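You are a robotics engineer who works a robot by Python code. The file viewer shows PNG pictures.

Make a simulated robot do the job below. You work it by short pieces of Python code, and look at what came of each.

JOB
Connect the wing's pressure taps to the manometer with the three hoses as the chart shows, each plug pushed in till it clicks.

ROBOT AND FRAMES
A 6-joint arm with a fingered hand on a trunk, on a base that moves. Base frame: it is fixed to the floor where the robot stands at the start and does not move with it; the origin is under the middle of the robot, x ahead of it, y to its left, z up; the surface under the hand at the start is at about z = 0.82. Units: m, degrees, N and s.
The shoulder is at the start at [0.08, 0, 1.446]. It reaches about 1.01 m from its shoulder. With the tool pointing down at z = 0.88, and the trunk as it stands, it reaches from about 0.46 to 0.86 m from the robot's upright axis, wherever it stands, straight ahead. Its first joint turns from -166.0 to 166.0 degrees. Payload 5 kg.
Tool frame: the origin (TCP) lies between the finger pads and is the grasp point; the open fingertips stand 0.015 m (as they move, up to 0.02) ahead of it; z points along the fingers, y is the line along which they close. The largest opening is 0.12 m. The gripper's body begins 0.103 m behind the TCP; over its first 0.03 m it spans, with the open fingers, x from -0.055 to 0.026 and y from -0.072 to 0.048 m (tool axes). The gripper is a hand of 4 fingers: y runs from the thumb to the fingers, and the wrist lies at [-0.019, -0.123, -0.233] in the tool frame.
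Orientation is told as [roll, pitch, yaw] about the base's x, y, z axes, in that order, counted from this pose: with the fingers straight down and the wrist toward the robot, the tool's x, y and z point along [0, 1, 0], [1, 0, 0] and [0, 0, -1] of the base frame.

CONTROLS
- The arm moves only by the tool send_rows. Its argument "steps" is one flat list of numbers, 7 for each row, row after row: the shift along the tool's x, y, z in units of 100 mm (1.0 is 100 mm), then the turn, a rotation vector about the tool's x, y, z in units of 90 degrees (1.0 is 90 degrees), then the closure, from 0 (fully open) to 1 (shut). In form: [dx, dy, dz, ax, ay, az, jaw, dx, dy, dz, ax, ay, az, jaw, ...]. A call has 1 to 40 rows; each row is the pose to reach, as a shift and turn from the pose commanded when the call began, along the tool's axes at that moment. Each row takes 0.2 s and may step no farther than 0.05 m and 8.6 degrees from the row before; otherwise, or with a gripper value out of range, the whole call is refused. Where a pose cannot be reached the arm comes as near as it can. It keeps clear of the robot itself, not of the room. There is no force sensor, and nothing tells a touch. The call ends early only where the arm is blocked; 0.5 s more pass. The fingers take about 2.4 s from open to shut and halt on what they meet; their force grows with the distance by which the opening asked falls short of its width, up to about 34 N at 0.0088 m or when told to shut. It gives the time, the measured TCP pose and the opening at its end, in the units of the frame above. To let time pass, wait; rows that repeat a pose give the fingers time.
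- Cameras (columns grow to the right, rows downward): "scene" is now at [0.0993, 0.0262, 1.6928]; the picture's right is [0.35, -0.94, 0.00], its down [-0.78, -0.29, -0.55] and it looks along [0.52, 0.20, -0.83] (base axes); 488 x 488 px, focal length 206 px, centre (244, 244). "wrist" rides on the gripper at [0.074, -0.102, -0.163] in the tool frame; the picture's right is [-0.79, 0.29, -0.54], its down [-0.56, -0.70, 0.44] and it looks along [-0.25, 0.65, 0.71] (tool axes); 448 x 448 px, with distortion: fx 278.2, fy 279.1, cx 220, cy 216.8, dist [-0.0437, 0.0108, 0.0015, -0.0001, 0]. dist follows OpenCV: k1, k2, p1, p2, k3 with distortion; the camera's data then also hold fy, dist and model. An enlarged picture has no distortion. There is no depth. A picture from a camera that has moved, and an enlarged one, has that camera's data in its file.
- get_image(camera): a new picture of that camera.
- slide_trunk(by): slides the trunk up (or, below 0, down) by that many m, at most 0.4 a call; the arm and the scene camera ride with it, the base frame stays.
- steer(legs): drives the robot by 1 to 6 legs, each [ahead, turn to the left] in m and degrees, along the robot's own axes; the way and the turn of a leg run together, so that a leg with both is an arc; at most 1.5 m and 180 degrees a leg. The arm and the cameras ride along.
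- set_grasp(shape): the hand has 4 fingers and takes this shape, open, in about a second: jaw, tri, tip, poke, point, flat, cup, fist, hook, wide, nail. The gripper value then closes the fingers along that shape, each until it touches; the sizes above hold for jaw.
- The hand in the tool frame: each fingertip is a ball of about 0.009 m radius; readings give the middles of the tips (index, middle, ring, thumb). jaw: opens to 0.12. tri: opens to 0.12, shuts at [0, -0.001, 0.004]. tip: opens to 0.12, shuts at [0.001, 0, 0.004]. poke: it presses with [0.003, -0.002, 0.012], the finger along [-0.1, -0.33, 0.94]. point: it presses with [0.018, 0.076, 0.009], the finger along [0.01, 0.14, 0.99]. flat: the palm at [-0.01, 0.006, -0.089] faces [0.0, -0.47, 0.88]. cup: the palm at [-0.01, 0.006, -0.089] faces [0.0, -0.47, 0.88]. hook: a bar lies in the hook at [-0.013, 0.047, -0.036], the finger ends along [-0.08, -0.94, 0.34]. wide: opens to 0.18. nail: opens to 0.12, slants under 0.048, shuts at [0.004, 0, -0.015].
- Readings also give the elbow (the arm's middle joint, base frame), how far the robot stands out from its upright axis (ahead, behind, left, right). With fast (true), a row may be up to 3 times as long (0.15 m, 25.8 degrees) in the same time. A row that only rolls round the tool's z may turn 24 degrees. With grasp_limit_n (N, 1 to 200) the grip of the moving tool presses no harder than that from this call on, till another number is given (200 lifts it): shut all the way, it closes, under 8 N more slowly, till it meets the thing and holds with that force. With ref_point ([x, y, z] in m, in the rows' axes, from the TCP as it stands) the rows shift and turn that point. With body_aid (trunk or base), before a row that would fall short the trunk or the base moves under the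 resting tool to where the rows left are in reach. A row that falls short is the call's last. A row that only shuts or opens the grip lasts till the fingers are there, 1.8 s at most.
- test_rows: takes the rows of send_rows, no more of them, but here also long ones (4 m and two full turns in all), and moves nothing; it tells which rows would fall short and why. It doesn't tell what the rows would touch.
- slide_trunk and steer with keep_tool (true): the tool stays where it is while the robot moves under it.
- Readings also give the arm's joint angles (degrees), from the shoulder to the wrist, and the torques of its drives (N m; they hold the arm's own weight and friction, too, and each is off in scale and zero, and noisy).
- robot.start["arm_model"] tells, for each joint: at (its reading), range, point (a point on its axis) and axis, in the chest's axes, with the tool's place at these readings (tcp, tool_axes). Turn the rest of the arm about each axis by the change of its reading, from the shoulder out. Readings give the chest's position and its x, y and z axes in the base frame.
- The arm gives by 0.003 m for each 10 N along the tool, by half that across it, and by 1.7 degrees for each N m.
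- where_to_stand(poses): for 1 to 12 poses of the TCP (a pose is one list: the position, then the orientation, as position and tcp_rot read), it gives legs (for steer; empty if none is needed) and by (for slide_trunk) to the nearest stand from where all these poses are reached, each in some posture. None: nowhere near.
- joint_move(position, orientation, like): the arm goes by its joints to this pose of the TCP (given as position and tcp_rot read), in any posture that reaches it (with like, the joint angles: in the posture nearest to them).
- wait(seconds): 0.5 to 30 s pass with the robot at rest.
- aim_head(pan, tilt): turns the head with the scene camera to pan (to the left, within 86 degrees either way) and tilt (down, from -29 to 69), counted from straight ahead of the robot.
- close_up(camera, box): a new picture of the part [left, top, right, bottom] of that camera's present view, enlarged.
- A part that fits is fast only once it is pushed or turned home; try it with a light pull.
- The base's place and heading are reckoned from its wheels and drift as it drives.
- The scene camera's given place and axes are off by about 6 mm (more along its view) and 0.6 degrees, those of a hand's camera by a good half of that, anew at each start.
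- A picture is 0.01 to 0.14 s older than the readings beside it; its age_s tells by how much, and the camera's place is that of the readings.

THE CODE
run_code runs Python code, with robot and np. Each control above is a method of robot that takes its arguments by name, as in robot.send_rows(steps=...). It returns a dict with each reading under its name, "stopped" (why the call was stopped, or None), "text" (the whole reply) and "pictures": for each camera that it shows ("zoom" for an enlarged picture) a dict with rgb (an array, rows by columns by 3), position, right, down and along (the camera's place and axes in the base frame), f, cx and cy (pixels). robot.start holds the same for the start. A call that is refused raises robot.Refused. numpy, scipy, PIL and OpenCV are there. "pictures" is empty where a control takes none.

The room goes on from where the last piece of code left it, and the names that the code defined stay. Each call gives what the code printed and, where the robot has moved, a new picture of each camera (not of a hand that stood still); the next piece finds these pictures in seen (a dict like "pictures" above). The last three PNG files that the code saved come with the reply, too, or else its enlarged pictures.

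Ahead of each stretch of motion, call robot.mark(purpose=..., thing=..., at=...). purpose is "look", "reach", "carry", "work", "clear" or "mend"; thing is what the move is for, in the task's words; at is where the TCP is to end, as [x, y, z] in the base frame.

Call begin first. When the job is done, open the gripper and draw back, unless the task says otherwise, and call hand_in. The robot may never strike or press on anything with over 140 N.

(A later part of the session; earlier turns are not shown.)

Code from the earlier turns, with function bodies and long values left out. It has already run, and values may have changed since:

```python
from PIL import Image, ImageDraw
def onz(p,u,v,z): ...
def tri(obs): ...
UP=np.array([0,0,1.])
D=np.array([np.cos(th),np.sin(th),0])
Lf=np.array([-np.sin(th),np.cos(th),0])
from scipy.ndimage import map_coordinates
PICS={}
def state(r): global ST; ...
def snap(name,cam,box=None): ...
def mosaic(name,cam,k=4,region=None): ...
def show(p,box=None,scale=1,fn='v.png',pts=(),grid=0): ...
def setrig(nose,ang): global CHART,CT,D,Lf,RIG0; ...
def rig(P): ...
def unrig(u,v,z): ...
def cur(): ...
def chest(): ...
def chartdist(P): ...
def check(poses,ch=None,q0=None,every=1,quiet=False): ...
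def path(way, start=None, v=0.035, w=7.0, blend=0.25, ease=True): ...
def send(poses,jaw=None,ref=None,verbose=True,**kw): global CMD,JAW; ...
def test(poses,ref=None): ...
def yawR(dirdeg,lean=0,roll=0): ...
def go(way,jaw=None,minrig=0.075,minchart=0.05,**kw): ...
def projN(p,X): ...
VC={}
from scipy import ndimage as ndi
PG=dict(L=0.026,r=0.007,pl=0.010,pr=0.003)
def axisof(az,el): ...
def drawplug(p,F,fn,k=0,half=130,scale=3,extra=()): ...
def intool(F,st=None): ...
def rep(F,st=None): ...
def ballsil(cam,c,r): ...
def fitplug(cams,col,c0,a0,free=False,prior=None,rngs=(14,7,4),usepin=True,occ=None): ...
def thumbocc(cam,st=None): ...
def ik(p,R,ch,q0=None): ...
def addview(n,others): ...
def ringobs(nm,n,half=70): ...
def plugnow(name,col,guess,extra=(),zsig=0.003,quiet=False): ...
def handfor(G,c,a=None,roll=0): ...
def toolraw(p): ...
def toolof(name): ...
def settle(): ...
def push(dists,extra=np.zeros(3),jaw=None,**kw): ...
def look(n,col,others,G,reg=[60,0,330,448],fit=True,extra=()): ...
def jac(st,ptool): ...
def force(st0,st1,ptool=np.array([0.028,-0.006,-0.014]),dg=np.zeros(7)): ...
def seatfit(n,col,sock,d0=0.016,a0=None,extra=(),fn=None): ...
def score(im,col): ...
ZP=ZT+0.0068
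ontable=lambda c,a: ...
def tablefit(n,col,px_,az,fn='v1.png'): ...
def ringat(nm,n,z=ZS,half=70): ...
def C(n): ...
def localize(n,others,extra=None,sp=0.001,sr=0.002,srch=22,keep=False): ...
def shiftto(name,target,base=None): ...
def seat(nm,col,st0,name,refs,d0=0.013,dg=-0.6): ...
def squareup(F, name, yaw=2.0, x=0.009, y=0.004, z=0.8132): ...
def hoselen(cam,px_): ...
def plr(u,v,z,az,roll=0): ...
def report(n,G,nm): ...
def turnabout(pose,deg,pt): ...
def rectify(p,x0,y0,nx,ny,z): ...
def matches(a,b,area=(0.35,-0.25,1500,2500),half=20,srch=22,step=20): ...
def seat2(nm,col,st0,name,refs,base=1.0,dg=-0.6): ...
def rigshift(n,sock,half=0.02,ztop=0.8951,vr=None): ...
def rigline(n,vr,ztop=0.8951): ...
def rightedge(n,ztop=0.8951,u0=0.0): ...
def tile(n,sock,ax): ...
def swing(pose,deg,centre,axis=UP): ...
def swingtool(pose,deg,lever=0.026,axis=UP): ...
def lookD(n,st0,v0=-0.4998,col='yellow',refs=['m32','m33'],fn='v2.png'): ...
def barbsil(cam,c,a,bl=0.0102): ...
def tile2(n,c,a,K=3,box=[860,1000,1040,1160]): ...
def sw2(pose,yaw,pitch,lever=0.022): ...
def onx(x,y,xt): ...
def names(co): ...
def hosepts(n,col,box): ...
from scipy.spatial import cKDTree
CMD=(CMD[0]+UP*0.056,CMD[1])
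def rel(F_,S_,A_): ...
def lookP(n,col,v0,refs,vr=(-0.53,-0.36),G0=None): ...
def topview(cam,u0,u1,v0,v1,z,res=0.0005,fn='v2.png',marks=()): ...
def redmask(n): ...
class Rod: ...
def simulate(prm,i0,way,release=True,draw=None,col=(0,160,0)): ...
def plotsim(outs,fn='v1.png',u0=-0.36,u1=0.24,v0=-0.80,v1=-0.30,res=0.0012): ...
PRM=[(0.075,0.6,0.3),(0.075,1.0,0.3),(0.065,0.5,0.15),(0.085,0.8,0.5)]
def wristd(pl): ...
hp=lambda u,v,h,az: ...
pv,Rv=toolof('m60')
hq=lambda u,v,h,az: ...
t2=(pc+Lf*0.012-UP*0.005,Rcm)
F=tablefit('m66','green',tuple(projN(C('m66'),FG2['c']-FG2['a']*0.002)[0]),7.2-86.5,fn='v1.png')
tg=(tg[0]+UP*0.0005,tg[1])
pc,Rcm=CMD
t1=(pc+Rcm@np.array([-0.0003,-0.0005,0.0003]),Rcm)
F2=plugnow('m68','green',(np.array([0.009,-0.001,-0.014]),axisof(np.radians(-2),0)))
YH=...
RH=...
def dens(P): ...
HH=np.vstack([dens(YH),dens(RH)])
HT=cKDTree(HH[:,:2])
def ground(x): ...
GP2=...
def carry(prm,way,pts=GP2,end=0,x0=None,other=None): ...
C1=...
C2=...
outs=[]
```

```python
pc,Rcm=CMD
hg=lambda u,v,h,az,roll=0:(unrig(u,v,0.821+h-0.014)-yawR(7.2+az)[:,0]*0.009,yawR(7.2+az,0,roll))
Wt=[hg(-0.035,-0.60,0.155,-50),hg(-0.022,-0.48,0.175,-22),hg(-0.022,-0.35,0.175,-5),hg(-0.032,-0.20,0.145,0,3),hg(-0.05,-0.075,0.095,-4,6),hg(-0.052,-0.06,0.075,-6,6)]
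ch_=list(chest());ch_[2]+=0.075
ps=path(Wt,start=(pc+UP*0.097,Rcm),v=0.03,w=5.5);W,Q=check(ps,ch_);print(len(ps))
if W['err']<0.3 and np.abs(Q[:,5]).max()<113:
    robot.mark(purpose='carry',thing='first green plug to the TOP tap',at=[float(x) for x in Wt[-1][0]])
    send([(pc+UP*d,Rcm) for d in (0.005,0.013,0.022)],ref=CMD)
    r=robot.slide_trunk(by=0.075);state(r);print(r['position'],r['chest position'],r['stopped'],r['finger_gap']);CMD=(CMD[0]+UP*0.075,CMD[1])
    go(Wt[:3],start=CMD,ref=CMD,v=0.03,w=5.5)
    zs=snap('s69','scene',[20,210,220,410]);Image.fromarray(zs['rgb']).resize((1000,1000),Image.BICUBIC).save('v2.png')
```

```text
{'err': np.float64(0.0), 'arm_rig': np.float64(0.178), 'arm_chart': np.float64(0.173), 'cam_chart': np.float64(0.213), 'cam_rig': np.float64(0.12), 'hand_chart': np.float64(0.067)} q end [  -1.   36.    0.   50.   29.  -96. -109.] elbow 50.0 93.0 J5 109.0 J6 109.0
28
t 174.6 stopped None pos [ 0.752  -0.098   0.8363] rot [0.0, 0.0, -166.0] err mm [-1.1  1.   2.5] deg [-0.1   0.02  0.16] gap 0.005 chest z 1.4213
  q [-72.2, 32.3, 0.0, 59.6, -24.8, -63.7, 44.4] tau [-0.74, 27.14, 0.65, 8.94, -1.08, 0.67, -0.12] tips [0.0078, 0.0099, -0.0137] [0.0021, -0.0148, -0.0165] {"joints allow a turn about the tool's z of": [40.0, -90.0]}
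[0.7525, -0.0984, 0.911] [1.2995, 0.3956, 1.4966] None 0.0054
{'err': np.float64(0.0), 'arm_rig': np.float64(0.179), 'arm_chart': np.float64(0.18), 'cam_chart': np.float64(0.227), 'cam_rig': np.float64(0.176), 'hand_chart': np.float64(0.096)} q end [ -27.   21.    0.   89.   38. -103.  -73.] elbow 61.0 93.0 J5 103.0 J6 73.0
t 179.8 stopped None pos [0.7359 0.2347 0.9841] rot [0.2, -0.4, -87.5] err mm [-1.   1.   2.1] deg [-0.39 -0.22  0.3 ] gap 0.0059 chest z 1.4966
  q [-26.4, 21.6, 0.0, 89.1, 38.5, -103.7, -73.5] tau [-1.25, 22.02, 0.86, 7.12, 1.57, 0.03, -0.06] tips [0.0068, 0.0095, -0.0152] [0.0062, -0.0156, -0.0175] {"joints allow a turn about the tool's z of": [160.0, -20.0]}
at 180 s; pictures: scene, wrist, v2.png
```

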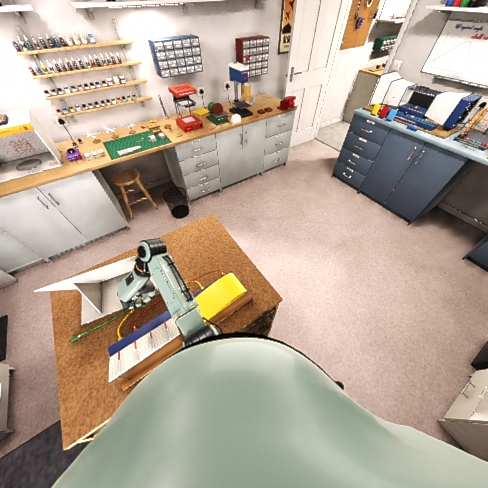

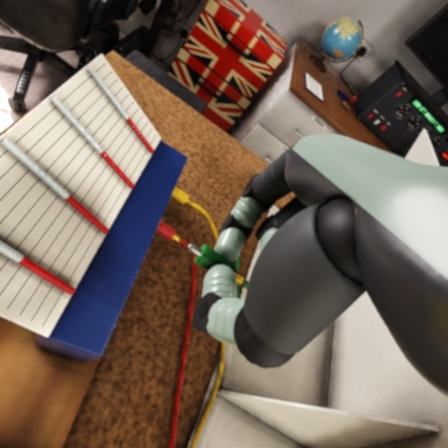

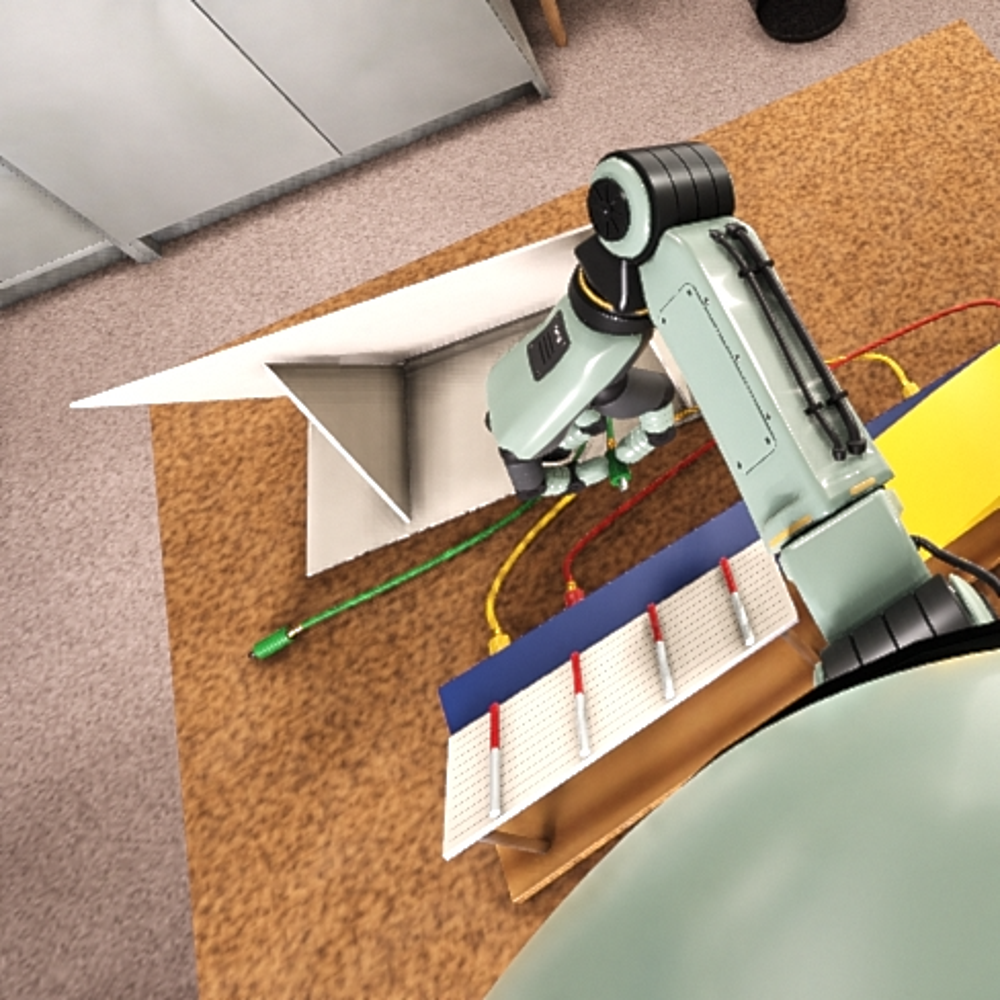

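```python
Wt2=[hg(-0.032,-0.20,0.145,0,3),hg(-0.048,-0.08,0.10,0,6),hg(-0.052,-0.06,0.075,-1,6)]
go(Wt2,start=CMD,ref=CMD,v=0.028,w=5.5)
settle();mosaic('m70','wrist',4,[0,0,340,448]);localize('m70',['m4','m5','m6','m7','m21','m45','m46','m49'])
PG['r']=0.007
F3=plugnow('m70','green',(np.array([0.0095,-0.002,-0.014]),axisof(np.radians(-4),np.radians(-4))));drawplug(C('m70'),F3,'v1.png',half=150)
show(PICS['m70'],[0,0,1360,1792],0.55,'v2.png',grid=100)
zs=snap('s70','scene',[60,220,260,420]);Image.fromarray(zs['rgb']).resize((1000,1000),Image.BICUBIC).save('v3.png')
```

```text
{'err': np.float64(0.0), 'arm_rig': np.float64(0.184), 'arm_chart': np.float64(0.172), 'cam_chart': np.float64(0.214), 'cam_rig': np.float64(0.12), 'hand_chart': np.float64(0.07)} q end [  -1.   37.    0.   47.   28.  -97. -114.] elbow 47.0 89.0 J5 109.0 J6 114.0
t 182.9 stopped None pos [0.6688 0.5182 0.8807] rot [0.0, 5.7, -83.5] err mm [-2.1  1.2 -1.3] deg [-0.3  -0.03  0.3 ] gap 0.0053 chest z 1.4966
  q [-1.2, 38.6, 0.0, 44.8, 28.3, -96.8, -114.7] tau [-0.78, 27.25, 0.81, 6.79, 1.24, -0.6, -0.05] tips [0.0068, 0.0095, -0.0152] [0.0062, -0.0156, -0.0175] {"joints allow a turn about the tool's z of": [240.0, -20.0]}
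m70 400 corr mm [-0.13  0.31 -1.33] deg [ 0.02  -0.02   0.039] rms 0.49
plug rig mm [-54.8 -56.9 892.3] az/el [ -9.6 -16.2] | tool mm [  8.6  -1.6 -11.8] yaw/pitch [10.7 15.1] [(67, 45)] 0.45 [25.7   6.84  9.3   2.57]
at 184 s; pictures: scene, wrist, v1.png, v2.png, v3.png
```

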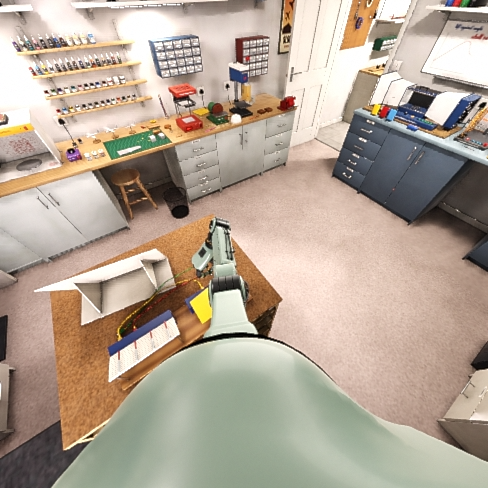

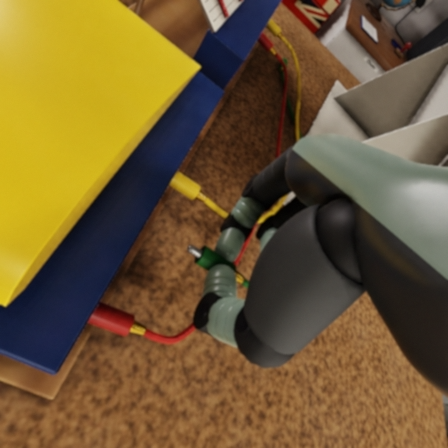

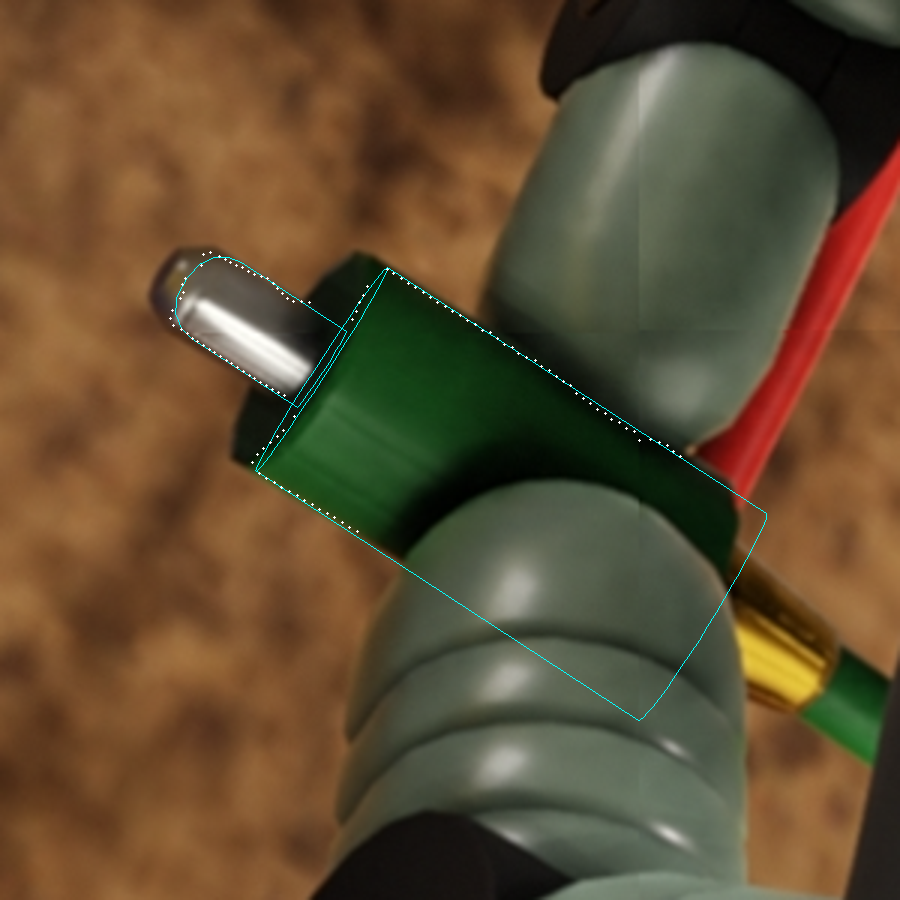

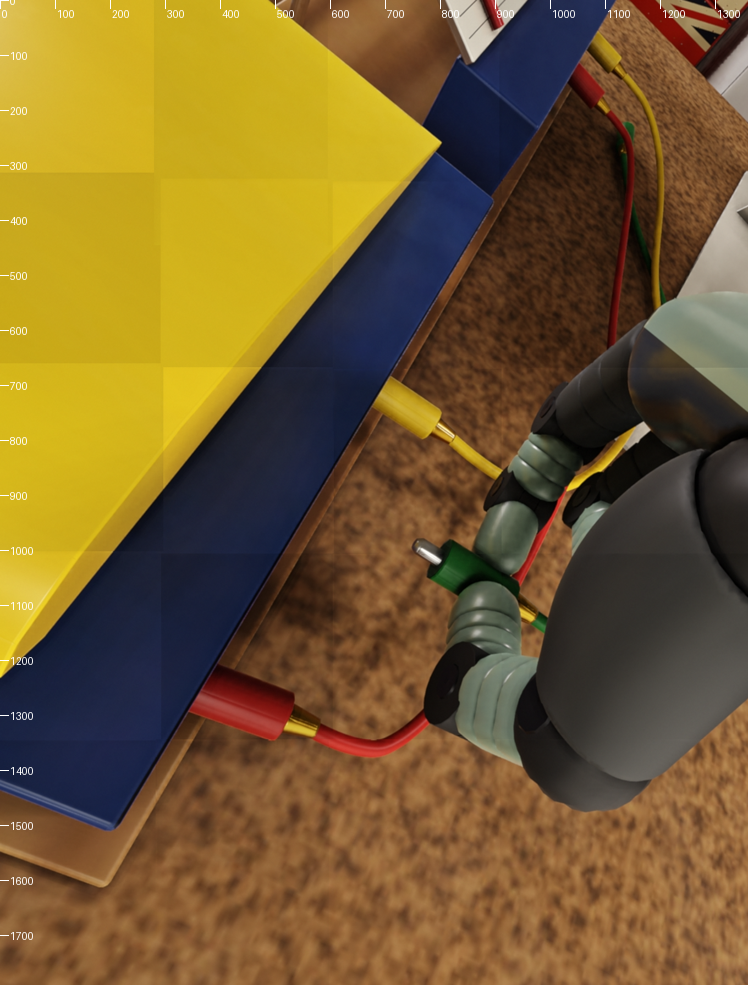

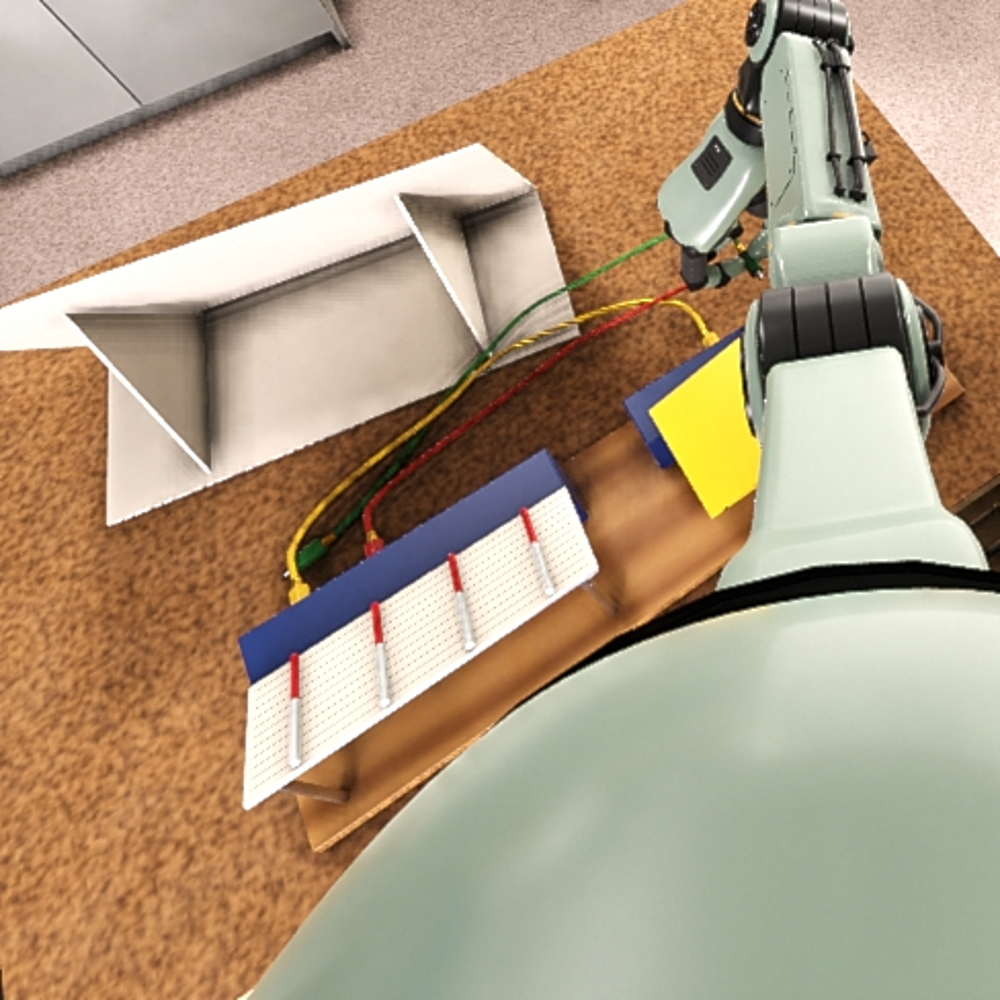

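```python
zs=snap('s70z','scene',[100,240,230,370]);VC['s70z']=VC['s65'].copy();localize('s70z',['m31','m32','m33','m44','m53','m45','m49','m5','m70'],sp=0.006,sr=0.01,keep=True,srch=40)
cam=C('s70z');topview(cam,-0.34,0.05,-0.62,0.02,0.825,res=0.0005,fn='v1.png')
print('G1 by wrist',rig(onz(C('m70'),1140,238,ZP)),[np.round(rig(onz(C('m70'),x_,y_,0.8236))[:2],3).tolist() for x_,y_ in [(1135,300),(1160,410),(1185,480),(1203,545)]])
```

```text
s70z 400 corr mm [-1.56  0.22 -1.7 ] deg [-0.403  0.402 -0.118] rms 0.31
G1 by wrist [-0.0554 -0.5101  0.8278] [[-0.066, -0.473], [-0.096, -0.417], [-0.117, -0.389], [-0.133, -0.361]]
at 184 s; pictures: v1.png
```

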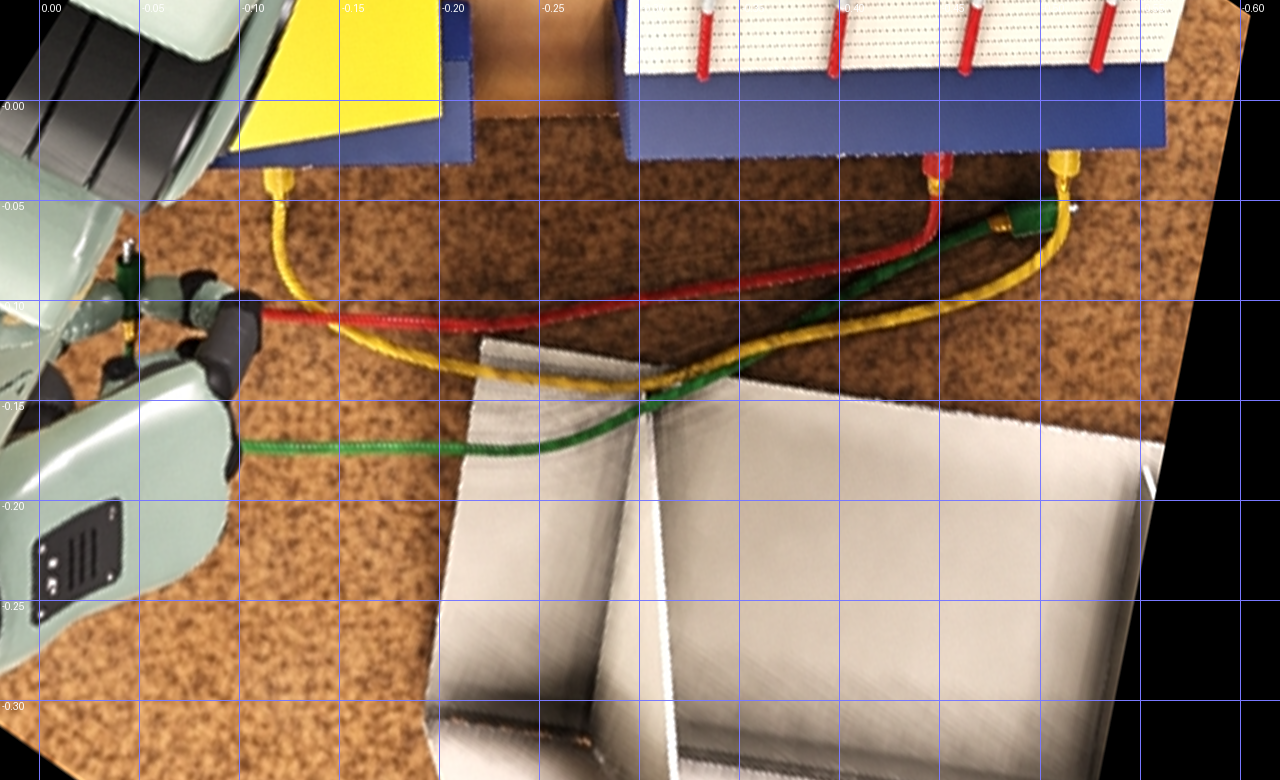

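```python
def tracecol(cam,col,box=None):
    im=cam['rgb'].astype('f4')
    if col=='y': m=(im[...,1]/(im[...,0]+5)>0.68)&(im[...,2]/(im[...,0]+5)<0.28)&(im[...,0]>50)
    if col=='r': m=(im[...,0]>1.9*im[...,1]+8)&(im[...,0]>1.9*im[...,2])&(im[...,2]>0.7*im[...,1])&(im[...,0]>35)
    if col=='g': m=(im[...,1]>im[...,0]*1.25+2)&(im[...,1]>im[...,2]*1.25)&(im[...,1]>15)
    return ndi.distance_transform_edt(m)-ndi.distance_transform_edt(~m)
for col in 'yr':
    DTs=[(tracecol(C(n_),col),C(n_)) for n_ in ('s70z','m70')];o_=[]
    for v in np.arange(-0.47,-0.29,0.03):
        us,zs_=np.meshgrid(np.arange(-0.16,-0.04,0.001),np.arange(0.822,0.875,0.001));P=RIG0+us[...,None]*D+v*Lf;P[...,2]=zs_;P=P.reshape(-1,3);sc=0
        for dt_,cm in DTs:
            q,z=projN(cm,P);sc=sc+map_coordinates(dt_,[q[:,1],q[:,0]],order=1,cval=-30)*z/cm['f']*1000
        i=sc.argmax();o_.append(((rig(P[i])*1000).round(0).tolist(),round(sc[i]/2,1)))
    print(col,o_)
GP3=[(-0.043,-0.057),(-0.078,-0.057),(-0.12,-0.07),(-0.148,-0.11),(-0.158,-0.17),(-0.163,-0.24),(-0.145,-0.31),(-0.125,-0.365),(-0.096,-0.415),(-0.066,-0.473),(-0.055,-0.512)]
def carry2(prm,way,pts,zs,**kw):
    rd=Rod(pts,*prm);x0=rd.x.copy();x0[:,2]+=np.interp(np.arange(48),*zs);return carry(prm,way,pts=pts,x0=x0,**kw)
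Ma=[(-0.075,0.02,0.12,-15),(-0.11,0.11,0.22,-35),(-0.16,0.14,0.34,-55),(-0.19,0.13,0.44,-60)]
Mb=[(-0.17,0.15,0.33,-55),(-0.12,0.13,0.21,-35),(-0.07,0.05,0.12,-15),(-0.052,-0.06,0.075,-2),(-0.03,-0.06,0.041,0)]
outs=[]
for prm in PRM+[(0.1,0.8,0.3)]:
    rd,out,allx=carry2(prm,Ma,GP3,([0,3,22,47],[0.065,0.068,0,0]));print(prm,round(rd.h*47,3),'top G1',rd.plug(1),end=' ')
    rd,out,allx=carry2(prm,Ma+Mb,GP3,([0,3,22,47],[0.065,0.068,0,0]));outs.append(out);print('end G1',rd.plug(1),'vmax',allx[...,1].max().round(3))
plotsim(outs,u0=-0.40,u1=0.1,v0=-0.55,v1=0.25,res=0.0018)
ps=path([hg(*w_) for w_ in Ma],start=CMD,v=0.03,w=5.5);W,Q=check(ps);print(test(ps,CMD));print(Q[::3].round(0))
```

```text
y [([-78.0, -470.0, 851.0], np.float64(2.0)), ([-92.0, -440.0, 847.0], np.float64(1.2)), ([-106.0, -410.0, 837.0], np.float64(0.9)), ([-113.0, -380.0, 835.0], np.float64(1.3)), ([-116.0, -350.0, 839.0], np.float64(1.7)), ([-120.0, -320.0, 845.0], np.float64(-1.0))]
r [([-74.0, -470.0, 823.0], np.float64(-11.1)), ([-44.0, -440.0, 855.0], np.float64(1.8)), ([-75.0, -410.0, 834.0], np.float64(1.8)), ([-69.0, -380.0, 854.0], np.float64(1.8)), ([-77.0, -350.0, 850.0], np.float64(1.7)), ([-78.0, -320.0, 855.0], np.float64(1.8))]
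(0.075, 0.6, 0.3) 0.555 top G1 [-156, -34, 12, -73, -30] end G1 [-154, -30, 6, -53, 2] vmax 0.238
(0.075, 1.0, 0.3) 0.555 top G1 [-152, -45, 13, -73, -33] end G1 [-151, -42, 6, -64, 2] vmax 0.231
(0.065, 0.5, 0.15) 0.555 top G1 [-158, -14, 11, -73, -21] end G1 [-156, -9, 7, -53, 2] vmax 0.253
(0.085, 0.8, 0.5) 0.555 top G1 [-154, -48, 13, -73, -37] end G1 [-154, -44, 6, -59, 2] vmax 0.227
(0.1, 0.8, 0.3) 0.555 top G1 [-170, -17, 14, -74, -38] end G1 [-172, -13, 6, -95, 2] vmax 0.242
{'err': np.float64(0.0), 'arm_rig': np.float64(0.206), 'arm_chart': np.float64(0.28), 'cam_chart': np.float64(0.305), 'cam_rig': np.float64(0.124), 'hand_chart': np.float64(0.134)} q end [ 11.  69.   0.  43.  34. -95. -59.] elbow 32.0 46.0 J5 97.0 J6 113.0
every row is in reach
[[  -0.   39.    0.   46.   29.  -97. -113.]
 [   7.   48.    0.   33.   34.  -94. -111.]
 [  11.   53.    0.   33.   36.  -93. -101.]
 [  13.   58.    0.   35.   37.  -92.  -89.]
 [  13.   61.    0.   41.   36.  -92.  -73.]
 [  12.   66.    0.   44.   35.  -94.  -62.]
 [  11.   69.    0.   43.   34.  -95.  -59.]]
at 184 s; pictures: scene, wrist, v1.png
```

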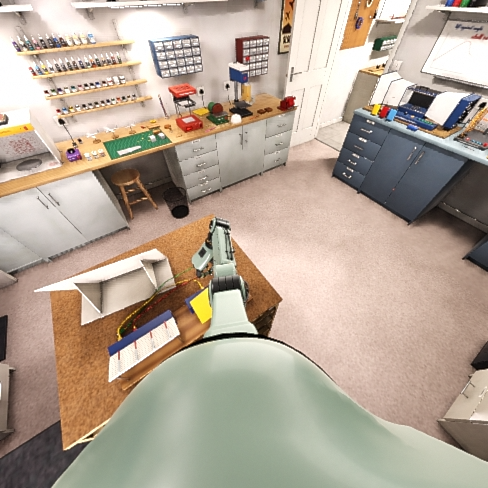

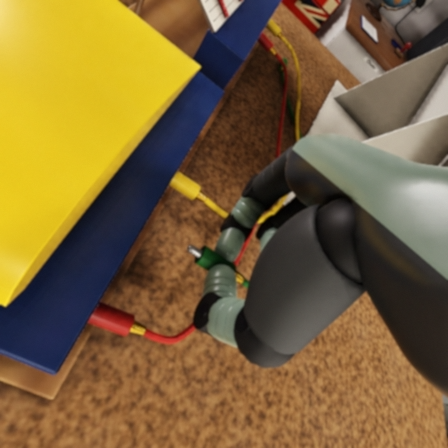

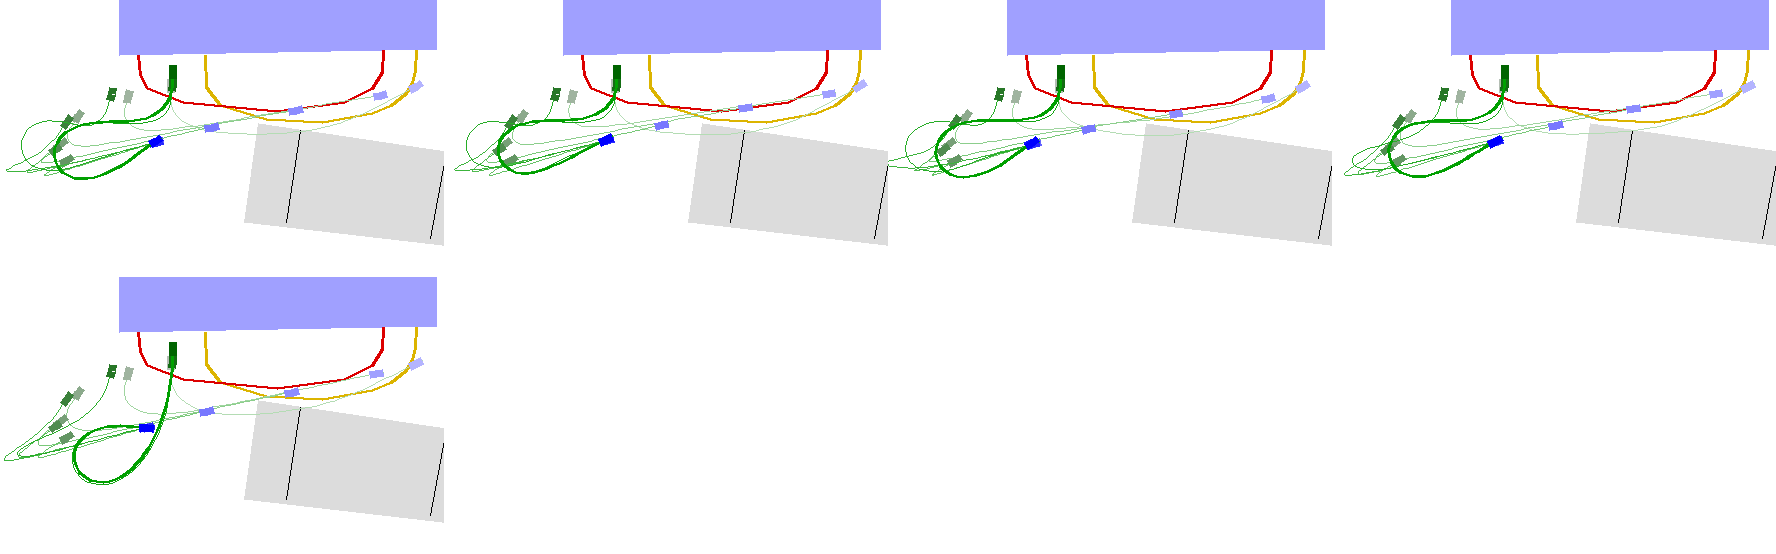

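```python
Ma=[(-0.085,0.01,0.12,-20),(-0.15,0.075,0.22,-48),(-0.22,0.095,0.32,-68),(-0.265,0.09,0.395,-78)]
Mb=[(-0.215,0.125,0.31,-68),(-0.145,0.12,0.21,-48),(-0.085,0.045,0.125,-22),(-0.052,-0.06,0.075,-2),(-0.03,-0.06,0.041,0)]
outs=[]
for prm in PRM+[(0.09,0.6,0.3),(0.1,0.8,0.3)]:
    rd,out,allx=carry2(prm,Ma,GP3,([0,3,22,47],[0.065,0.068,0,0]));print(prm,'top G1',rd.plug(1),end=' ')
    A_=allx.reshape(-1,3);cd=min(chartdist(unrig(u,v,0.821+h)) for u,v,h in A_[::7] if h>0.03)
    rd,out,allx=carry2(prm,Ma+Mb,GP3,([0,3,22,47],[0.065,0.068,0,0]));outs.append(out);print('end G1',rd.plug(1),'vmax',allx[...,1].max().round(3),'chart',round(cd,3))
plotsim(outs,u0=-0.40,u1=0.1,v0=-0.55,v1=0.25,res=0.0018)
ps=path([hg(*w_) for w_ in Ma],start=CMD,v=0.03,w=5.5);W,Q=check(ps);print(test(ps,CMD));print(Q[::3].round(0))
ps=path([hg(*w_) for w_ in Mb[:-1]],start=hg(*Ma[-1]),v=0.03,w=5.5);W,Q=check(ps,q0=Q[-1])
```

```text
(0.075, 0.6, 0.3) top G1 [-165, -105, 9, -66, -15] end G1 [-164, -101, 6, -61, 2] vmax 0.196 chart 0.138
(0.075, 1.0, 0.3) top G1 [-160, -120, 10, -67, -20] end G1 [-160, -118, 6, -73, 2] vmax 0.187 chart 0.133
(0.065, 0.5, 0.15) top G1 [-172, -79, 7, -65, -4] end G1 [-172, -75, 7, -59, 2] vmax 0.211 chart 0.15
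(0.085, 0.8, 0.5) top G1 [-161, -123, 10, -67, -24] end G1 [-161, -121, 6, -69, 2] vmax 0.187 chart 0.129
(0.09, 0.6, 0.3) top G1 [-172, -92, 10, -68, -19] end G1 [-171, -88, 6, -53, 2] vmax 0.203 chart 0.135
(0.1, 0.8, 0.3) top G1 [-174, -92, 11, -68, -24] end G1 [-173, -88, 6, -59, 2] vmax 0.203 chart 0.131
{'err': np.float64(0.0), 'arm_rig': np.float64(0.205), 'arm_chart': np.float64(0.278), 'cam_chart': np.float64(0.302), 'cam_rig': np.float64(0.124), 'hand_chart': np.float64(0.132)} q end [  4.  67.   0.  40.  24. -79. -41.] elbow 37.0 46.0 J5 97.0 J6 113.0
every row is in reach
[[  -0.   38.    0.   46.   29.  -97. -113.]
 [   6.   45.    0.   38.   35.  -93. -106.]
 [   8.   48.    0.   40.   37.  -90.  -93.]
 [   9.   52.    0.   43.   36.  -86.  -77.]
 [   8.   57.    0.   44.   32.  -83.  -61.]
 [   5.   63.    0.   42.   27.  -80.  -46.]
 [   4.   67.    0.   40.   24.  -79.  -41.]]
{'err': np.float64(0.0), 'arm_rig': np.float64(0.196), 'arm_chart': np.float64(0.289), 'cam_chart': np.float64(0.313), 'cam_rig': np.float64(0.11), 'hand_chart': np.float64(0.136)} q end [   1.   41.    0.   39.   33.  -96. -117.] elbow 22.0 40.0 J5 96.0 J6 117.0
at 184 s; pictures: scene, wrist, v1.png
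```

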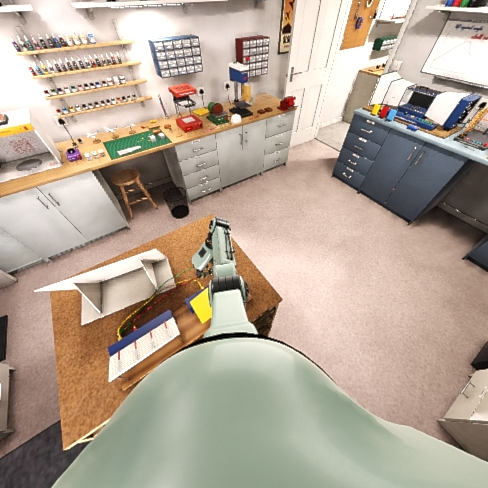

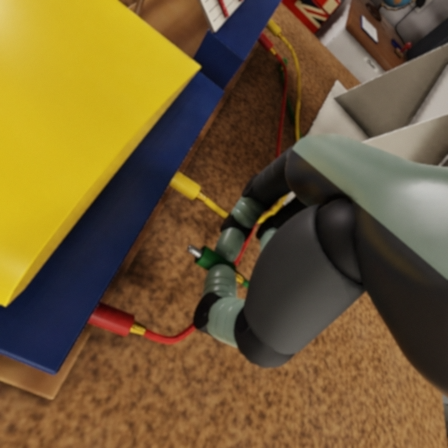

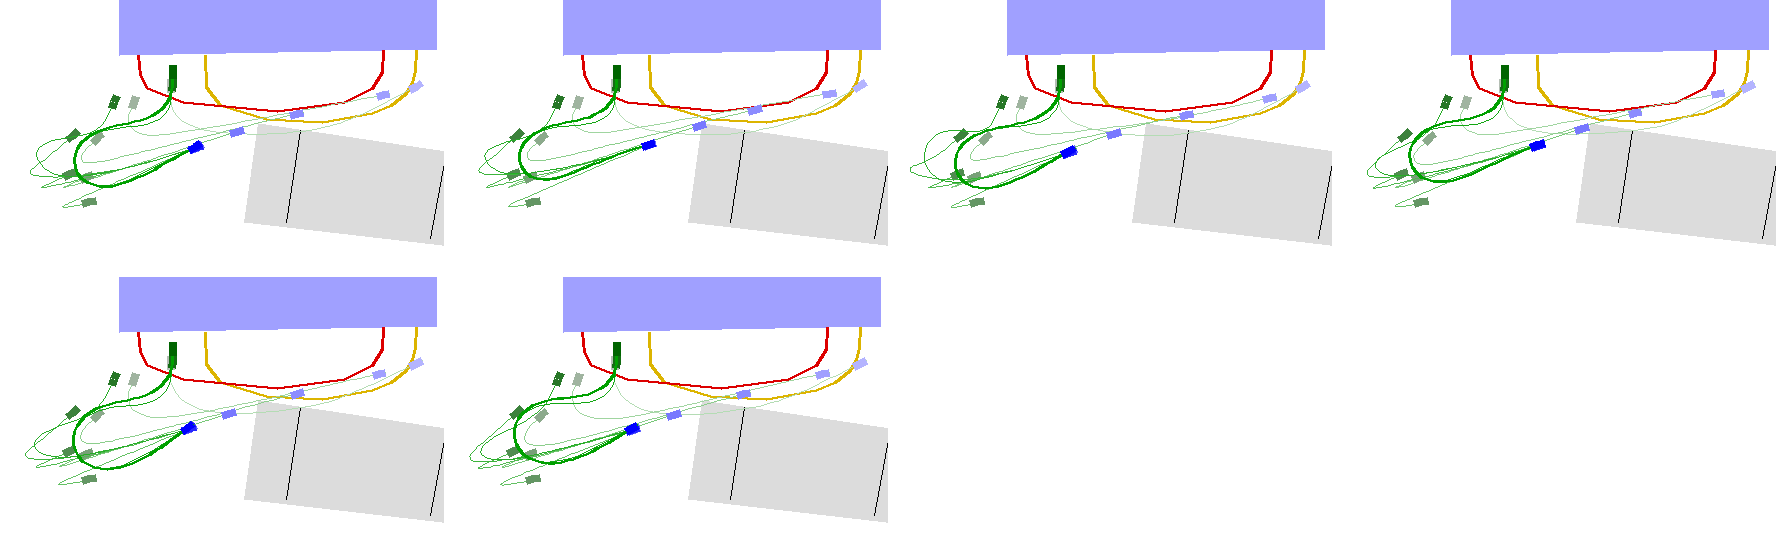

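```python
robot.mark(purpose='mend',thing='green hose: draw its free plug out from under the yellow hose',at=[float(x) for x in hg(*Ma[-1])[0]])
go([hg(*Ma[0],3),hg(*Ma[1])],start=CMD,ref=CMD,v=0.022,w=5)
zs=snap('s71','scene',[90,190,270,370]);Image.fromarray(zs['rgb']).resize((1000,1000),Image.BICUBIC).save('v2.png')
mosaic('m71','wrist',3,[0,0,448,448]);show(PICS['m71'],None,0.7,'v1.png',grid=100)
```

```text
{'err': np.float64(0.0), 'arm_rig': np.float64(0.205), 'arm_chart': np.float64(0.276), 'cam_chart': np.float64(0.301), 'cam_rig': np.float64(0.124), 'hand_chart': np.float64(0.132)} q end [  9.  51.   0.  43.  36. -86. -78.] elbow 40.0 46.0 J5 97.0 J6 113.0
t 186.5 stopped None pos [0.5561 0.6465 1.0267] rot [0.3, -0.3, -130.4] err mm [-2.8  1.  -0.3] deg [-0.42 -0.03  0.4 ] gap 0.0048 chest z 1.4966
  q [9.5, 52.7, 0.0, 40.2, 36.6, -85.7, -78.8] tau [-0.87, 33.59, 0.63, 7.89, 1.72, 0.09, -0.06] tips [0.0067, 0.0103, -0.0133] [0.0056, -0.0153, -0.017] {"joints allow a turn about the tool's z of": [160.0, -10.0]}
at 187 s; pictures: scene, wrist, v2.png, v1.png
```

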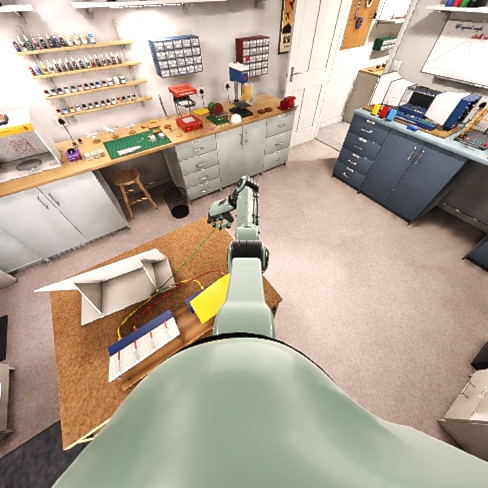

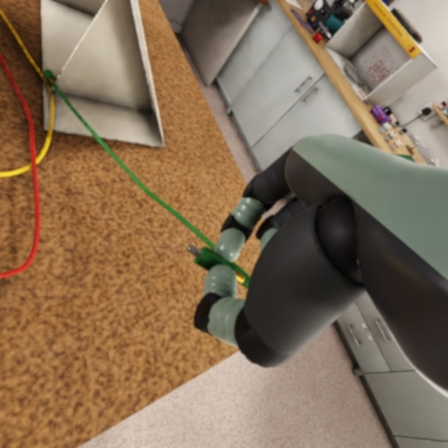

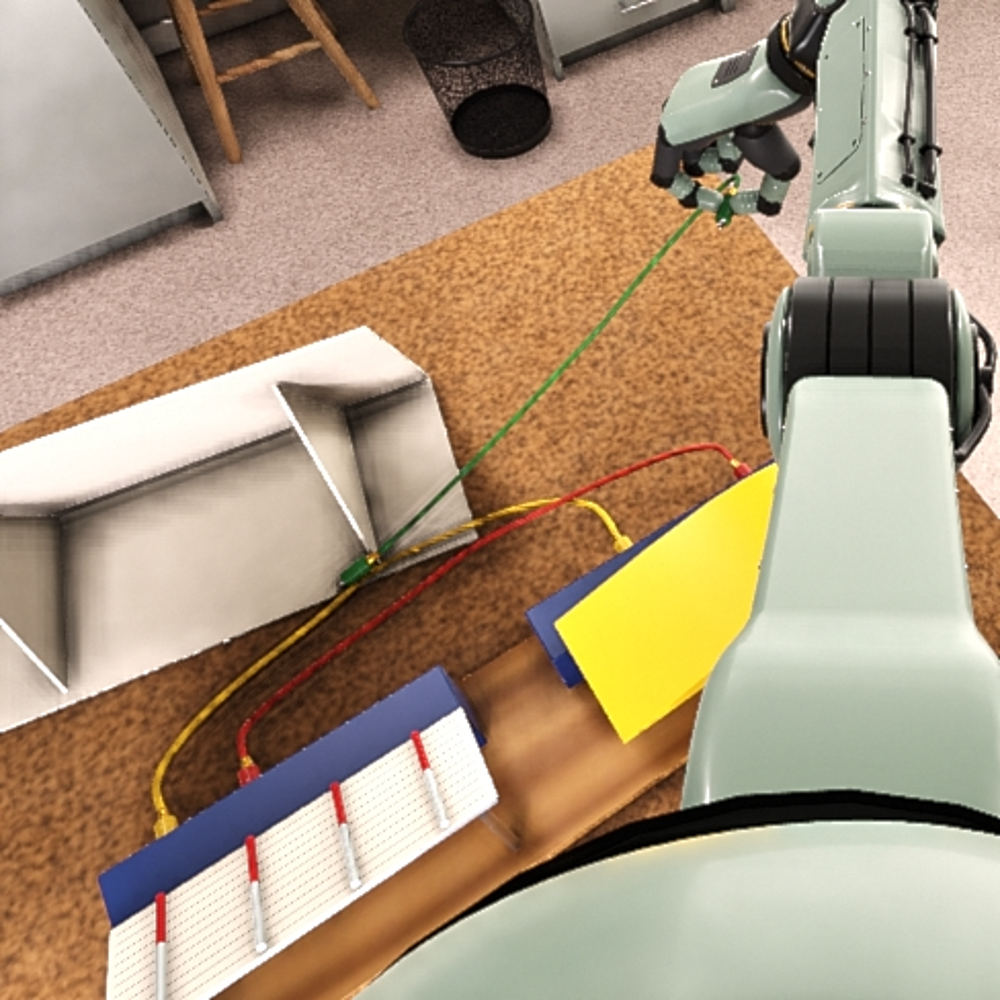

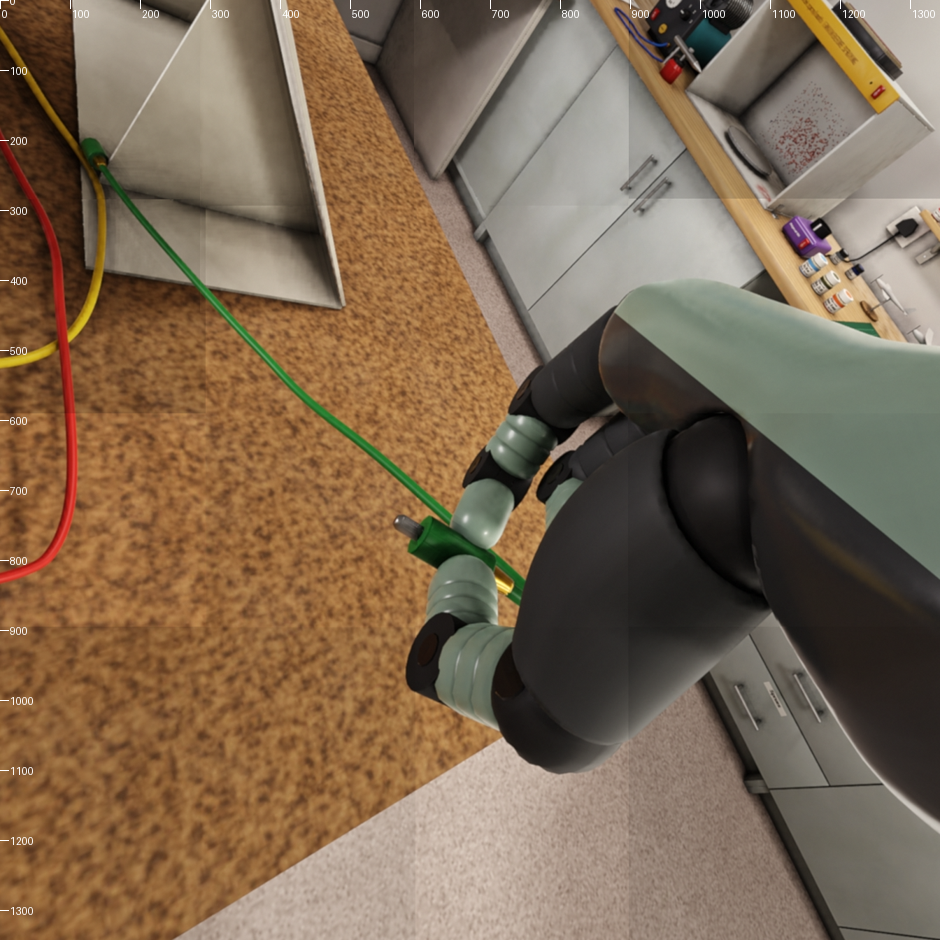

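```python
z1=snap('z71w','wrist',[15,45,90,120]);z2=snap('z71s','scene',[135,272,180,317])
f_=lambda im:(255*np.clip(im/255.,0,1)**0.75).astype('u1')
Image.fromarray(np.hstack([np.array(Image.fromarray(f_(z['rgb'])).resize((750,750),Image.BICUBIC)) for z in (z1,z2)])).save('v1.png')
```

```text
at 187 s; pictures: v1.png
```

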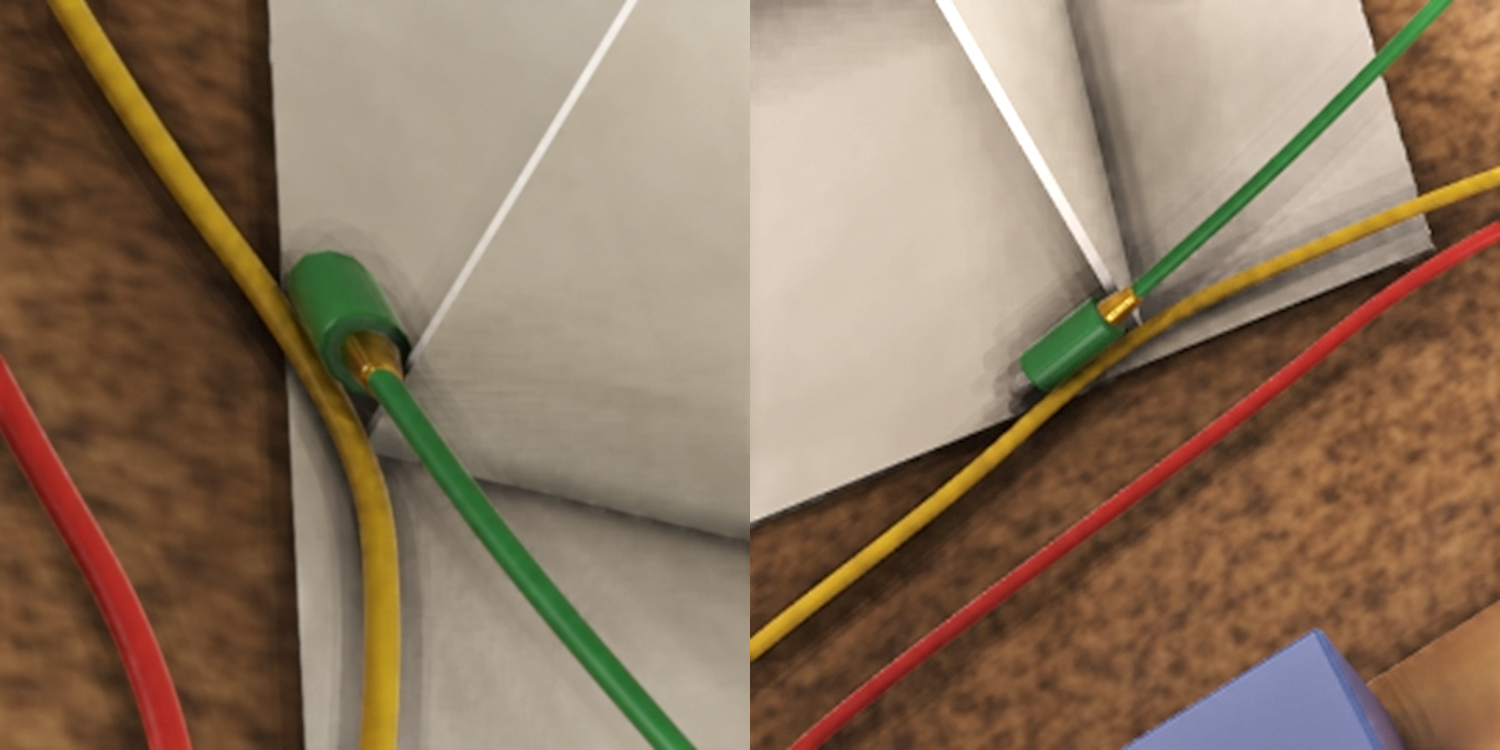

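```python
VC['s71']=VC['s70z'].copy();localize('s71',['m31','m32','m33','m44','m53','m45','m49','m5','m70'],sp=0.006,sr=0.01,keep=True);VC['z71s']=VC['s71'].copy()
k1=PICS['z71w']['rgb'].shape[0]/750;k2=PICS['z71s']['rgb'].shape[0]/750
def t2(a,b):
    X,e=tri([(C('z71w'),a[0]*k1,a[1]*k1),(C('z71s'),(b[0]-750)*k2,b[1]*k2)]);return X,e
for nm,a,b in [('barb end',(380,378),(1135,297)),('plug rear',(367,348),(1105,313)),('gusset tip',(370,432),(1140,325))]:
    X,e=t2(a,b);print(nm,(rig(X)*1000).round(0),e)
Xb,_=t2((380,378),(1135,297));pv,Rv=cur();B2=pv+Rv@np.array([-0.013,-0.001,-0.014]);print('chord',np.linalg.norm(Xb-B2),rig(B2))
topview(C('s71'),-0.34,0.05,-0.62,0.02,0.825,res=0.0005,fn='v1.png')
z3=snap('z71h','scene',[205,212,235,242]);Image.fromarray(z3['rgb']).resize((750,750),Image.BICUBIC).save('v2.png')
```

```text
Traceback (most recent call last):
  File "code138", line 1, in <module>
    VC['s71']=VC['s70z'].copy();localize('s71',['m31','m32','m33','m44','m53','m45','m49','m5','m70'],sp=0.006,sr=0.01,keep=True);VC['z71s']=VC['s71'].copy()
                                ~~~~~~~~^^^^^^^^^^^^^^^^^^^^^^^^^^^^^^^^^^^^^^^^^^^^^^^^^^^^^^^^^^^^^^^^^^^^^^^^^^^^^^^^^^^^^^^^^
  File "code52", line 26, in localize
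    O=np.vstack(obs);O=O[np.random.RandomState(0).permutation(len(O))[:400]]
ValueError: need at least one array to concatenate
at 187 s; pictures: none, as the robot has not moved
```

```python
snap('s71z','scene',[100,240,230,370]);VC['s71z']=VC['s70z'].copy();localize('s71z',['m31','m32','m33','m44','m53','m45','m49','m5','m70'],sp=0.006,sr=0.01,keep=True);VC['z71s']=VC['s71z'].copy()
k1=PICS['z71w']['rgb'].shape[0]/750;k2=PICS['z71s']['rgb'].shape[0]/750
def t2_(a,b):
    X,e=tri([(C('z71w'),a[0]*k1,a[1]*k1),(C('z71s'),(b[0]-750)*k2,b[1]*k2)]);return X,e
for nm,a,b in [('barb end',(380,378),(1135,297)),('plug rear',(367,348),(1105,313)),('gusset tip',(370,432),(1140,325))]:
    X,e=t2_(a,b);print(nm,(rig(X)*1000).round(0),e)
Xb,_=t2_((380,378),(1135,297));pv,Rv=cur();B2=pv+Rv@np.array([-0.013,-0.001,-0.014]);print('chord',np.linalg.norm(Xb-B2),rig(B2))
topview(C('s71z'),-0.34,0.05,-0.62,0.02,0.825,res=0.0005,fn='v1.png')
z3=snap('z71h','scene',[205,212,235,242]);Image.fromarray(z3['rgb']).resize((750,750),Image.BICUBIC).save('v2.png')
```

```text
s71z 400 corr mm [-2.44  0.67 -1.52] deg [-0.424  0.356 -0.114] rms 0.3
barb end [-143. -298.  843.] [0.0015, 0.0015]
plug rear [-144. -307.  841.] [0.0009, 0.0009]
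gusset tip [-144. -302.  828.] [0.0016, 0.0016]
chord 0.43926935579942106 [-0.1667  0.0934  1.0406]
at 187 s; pictures: v1.png, v2.png
```

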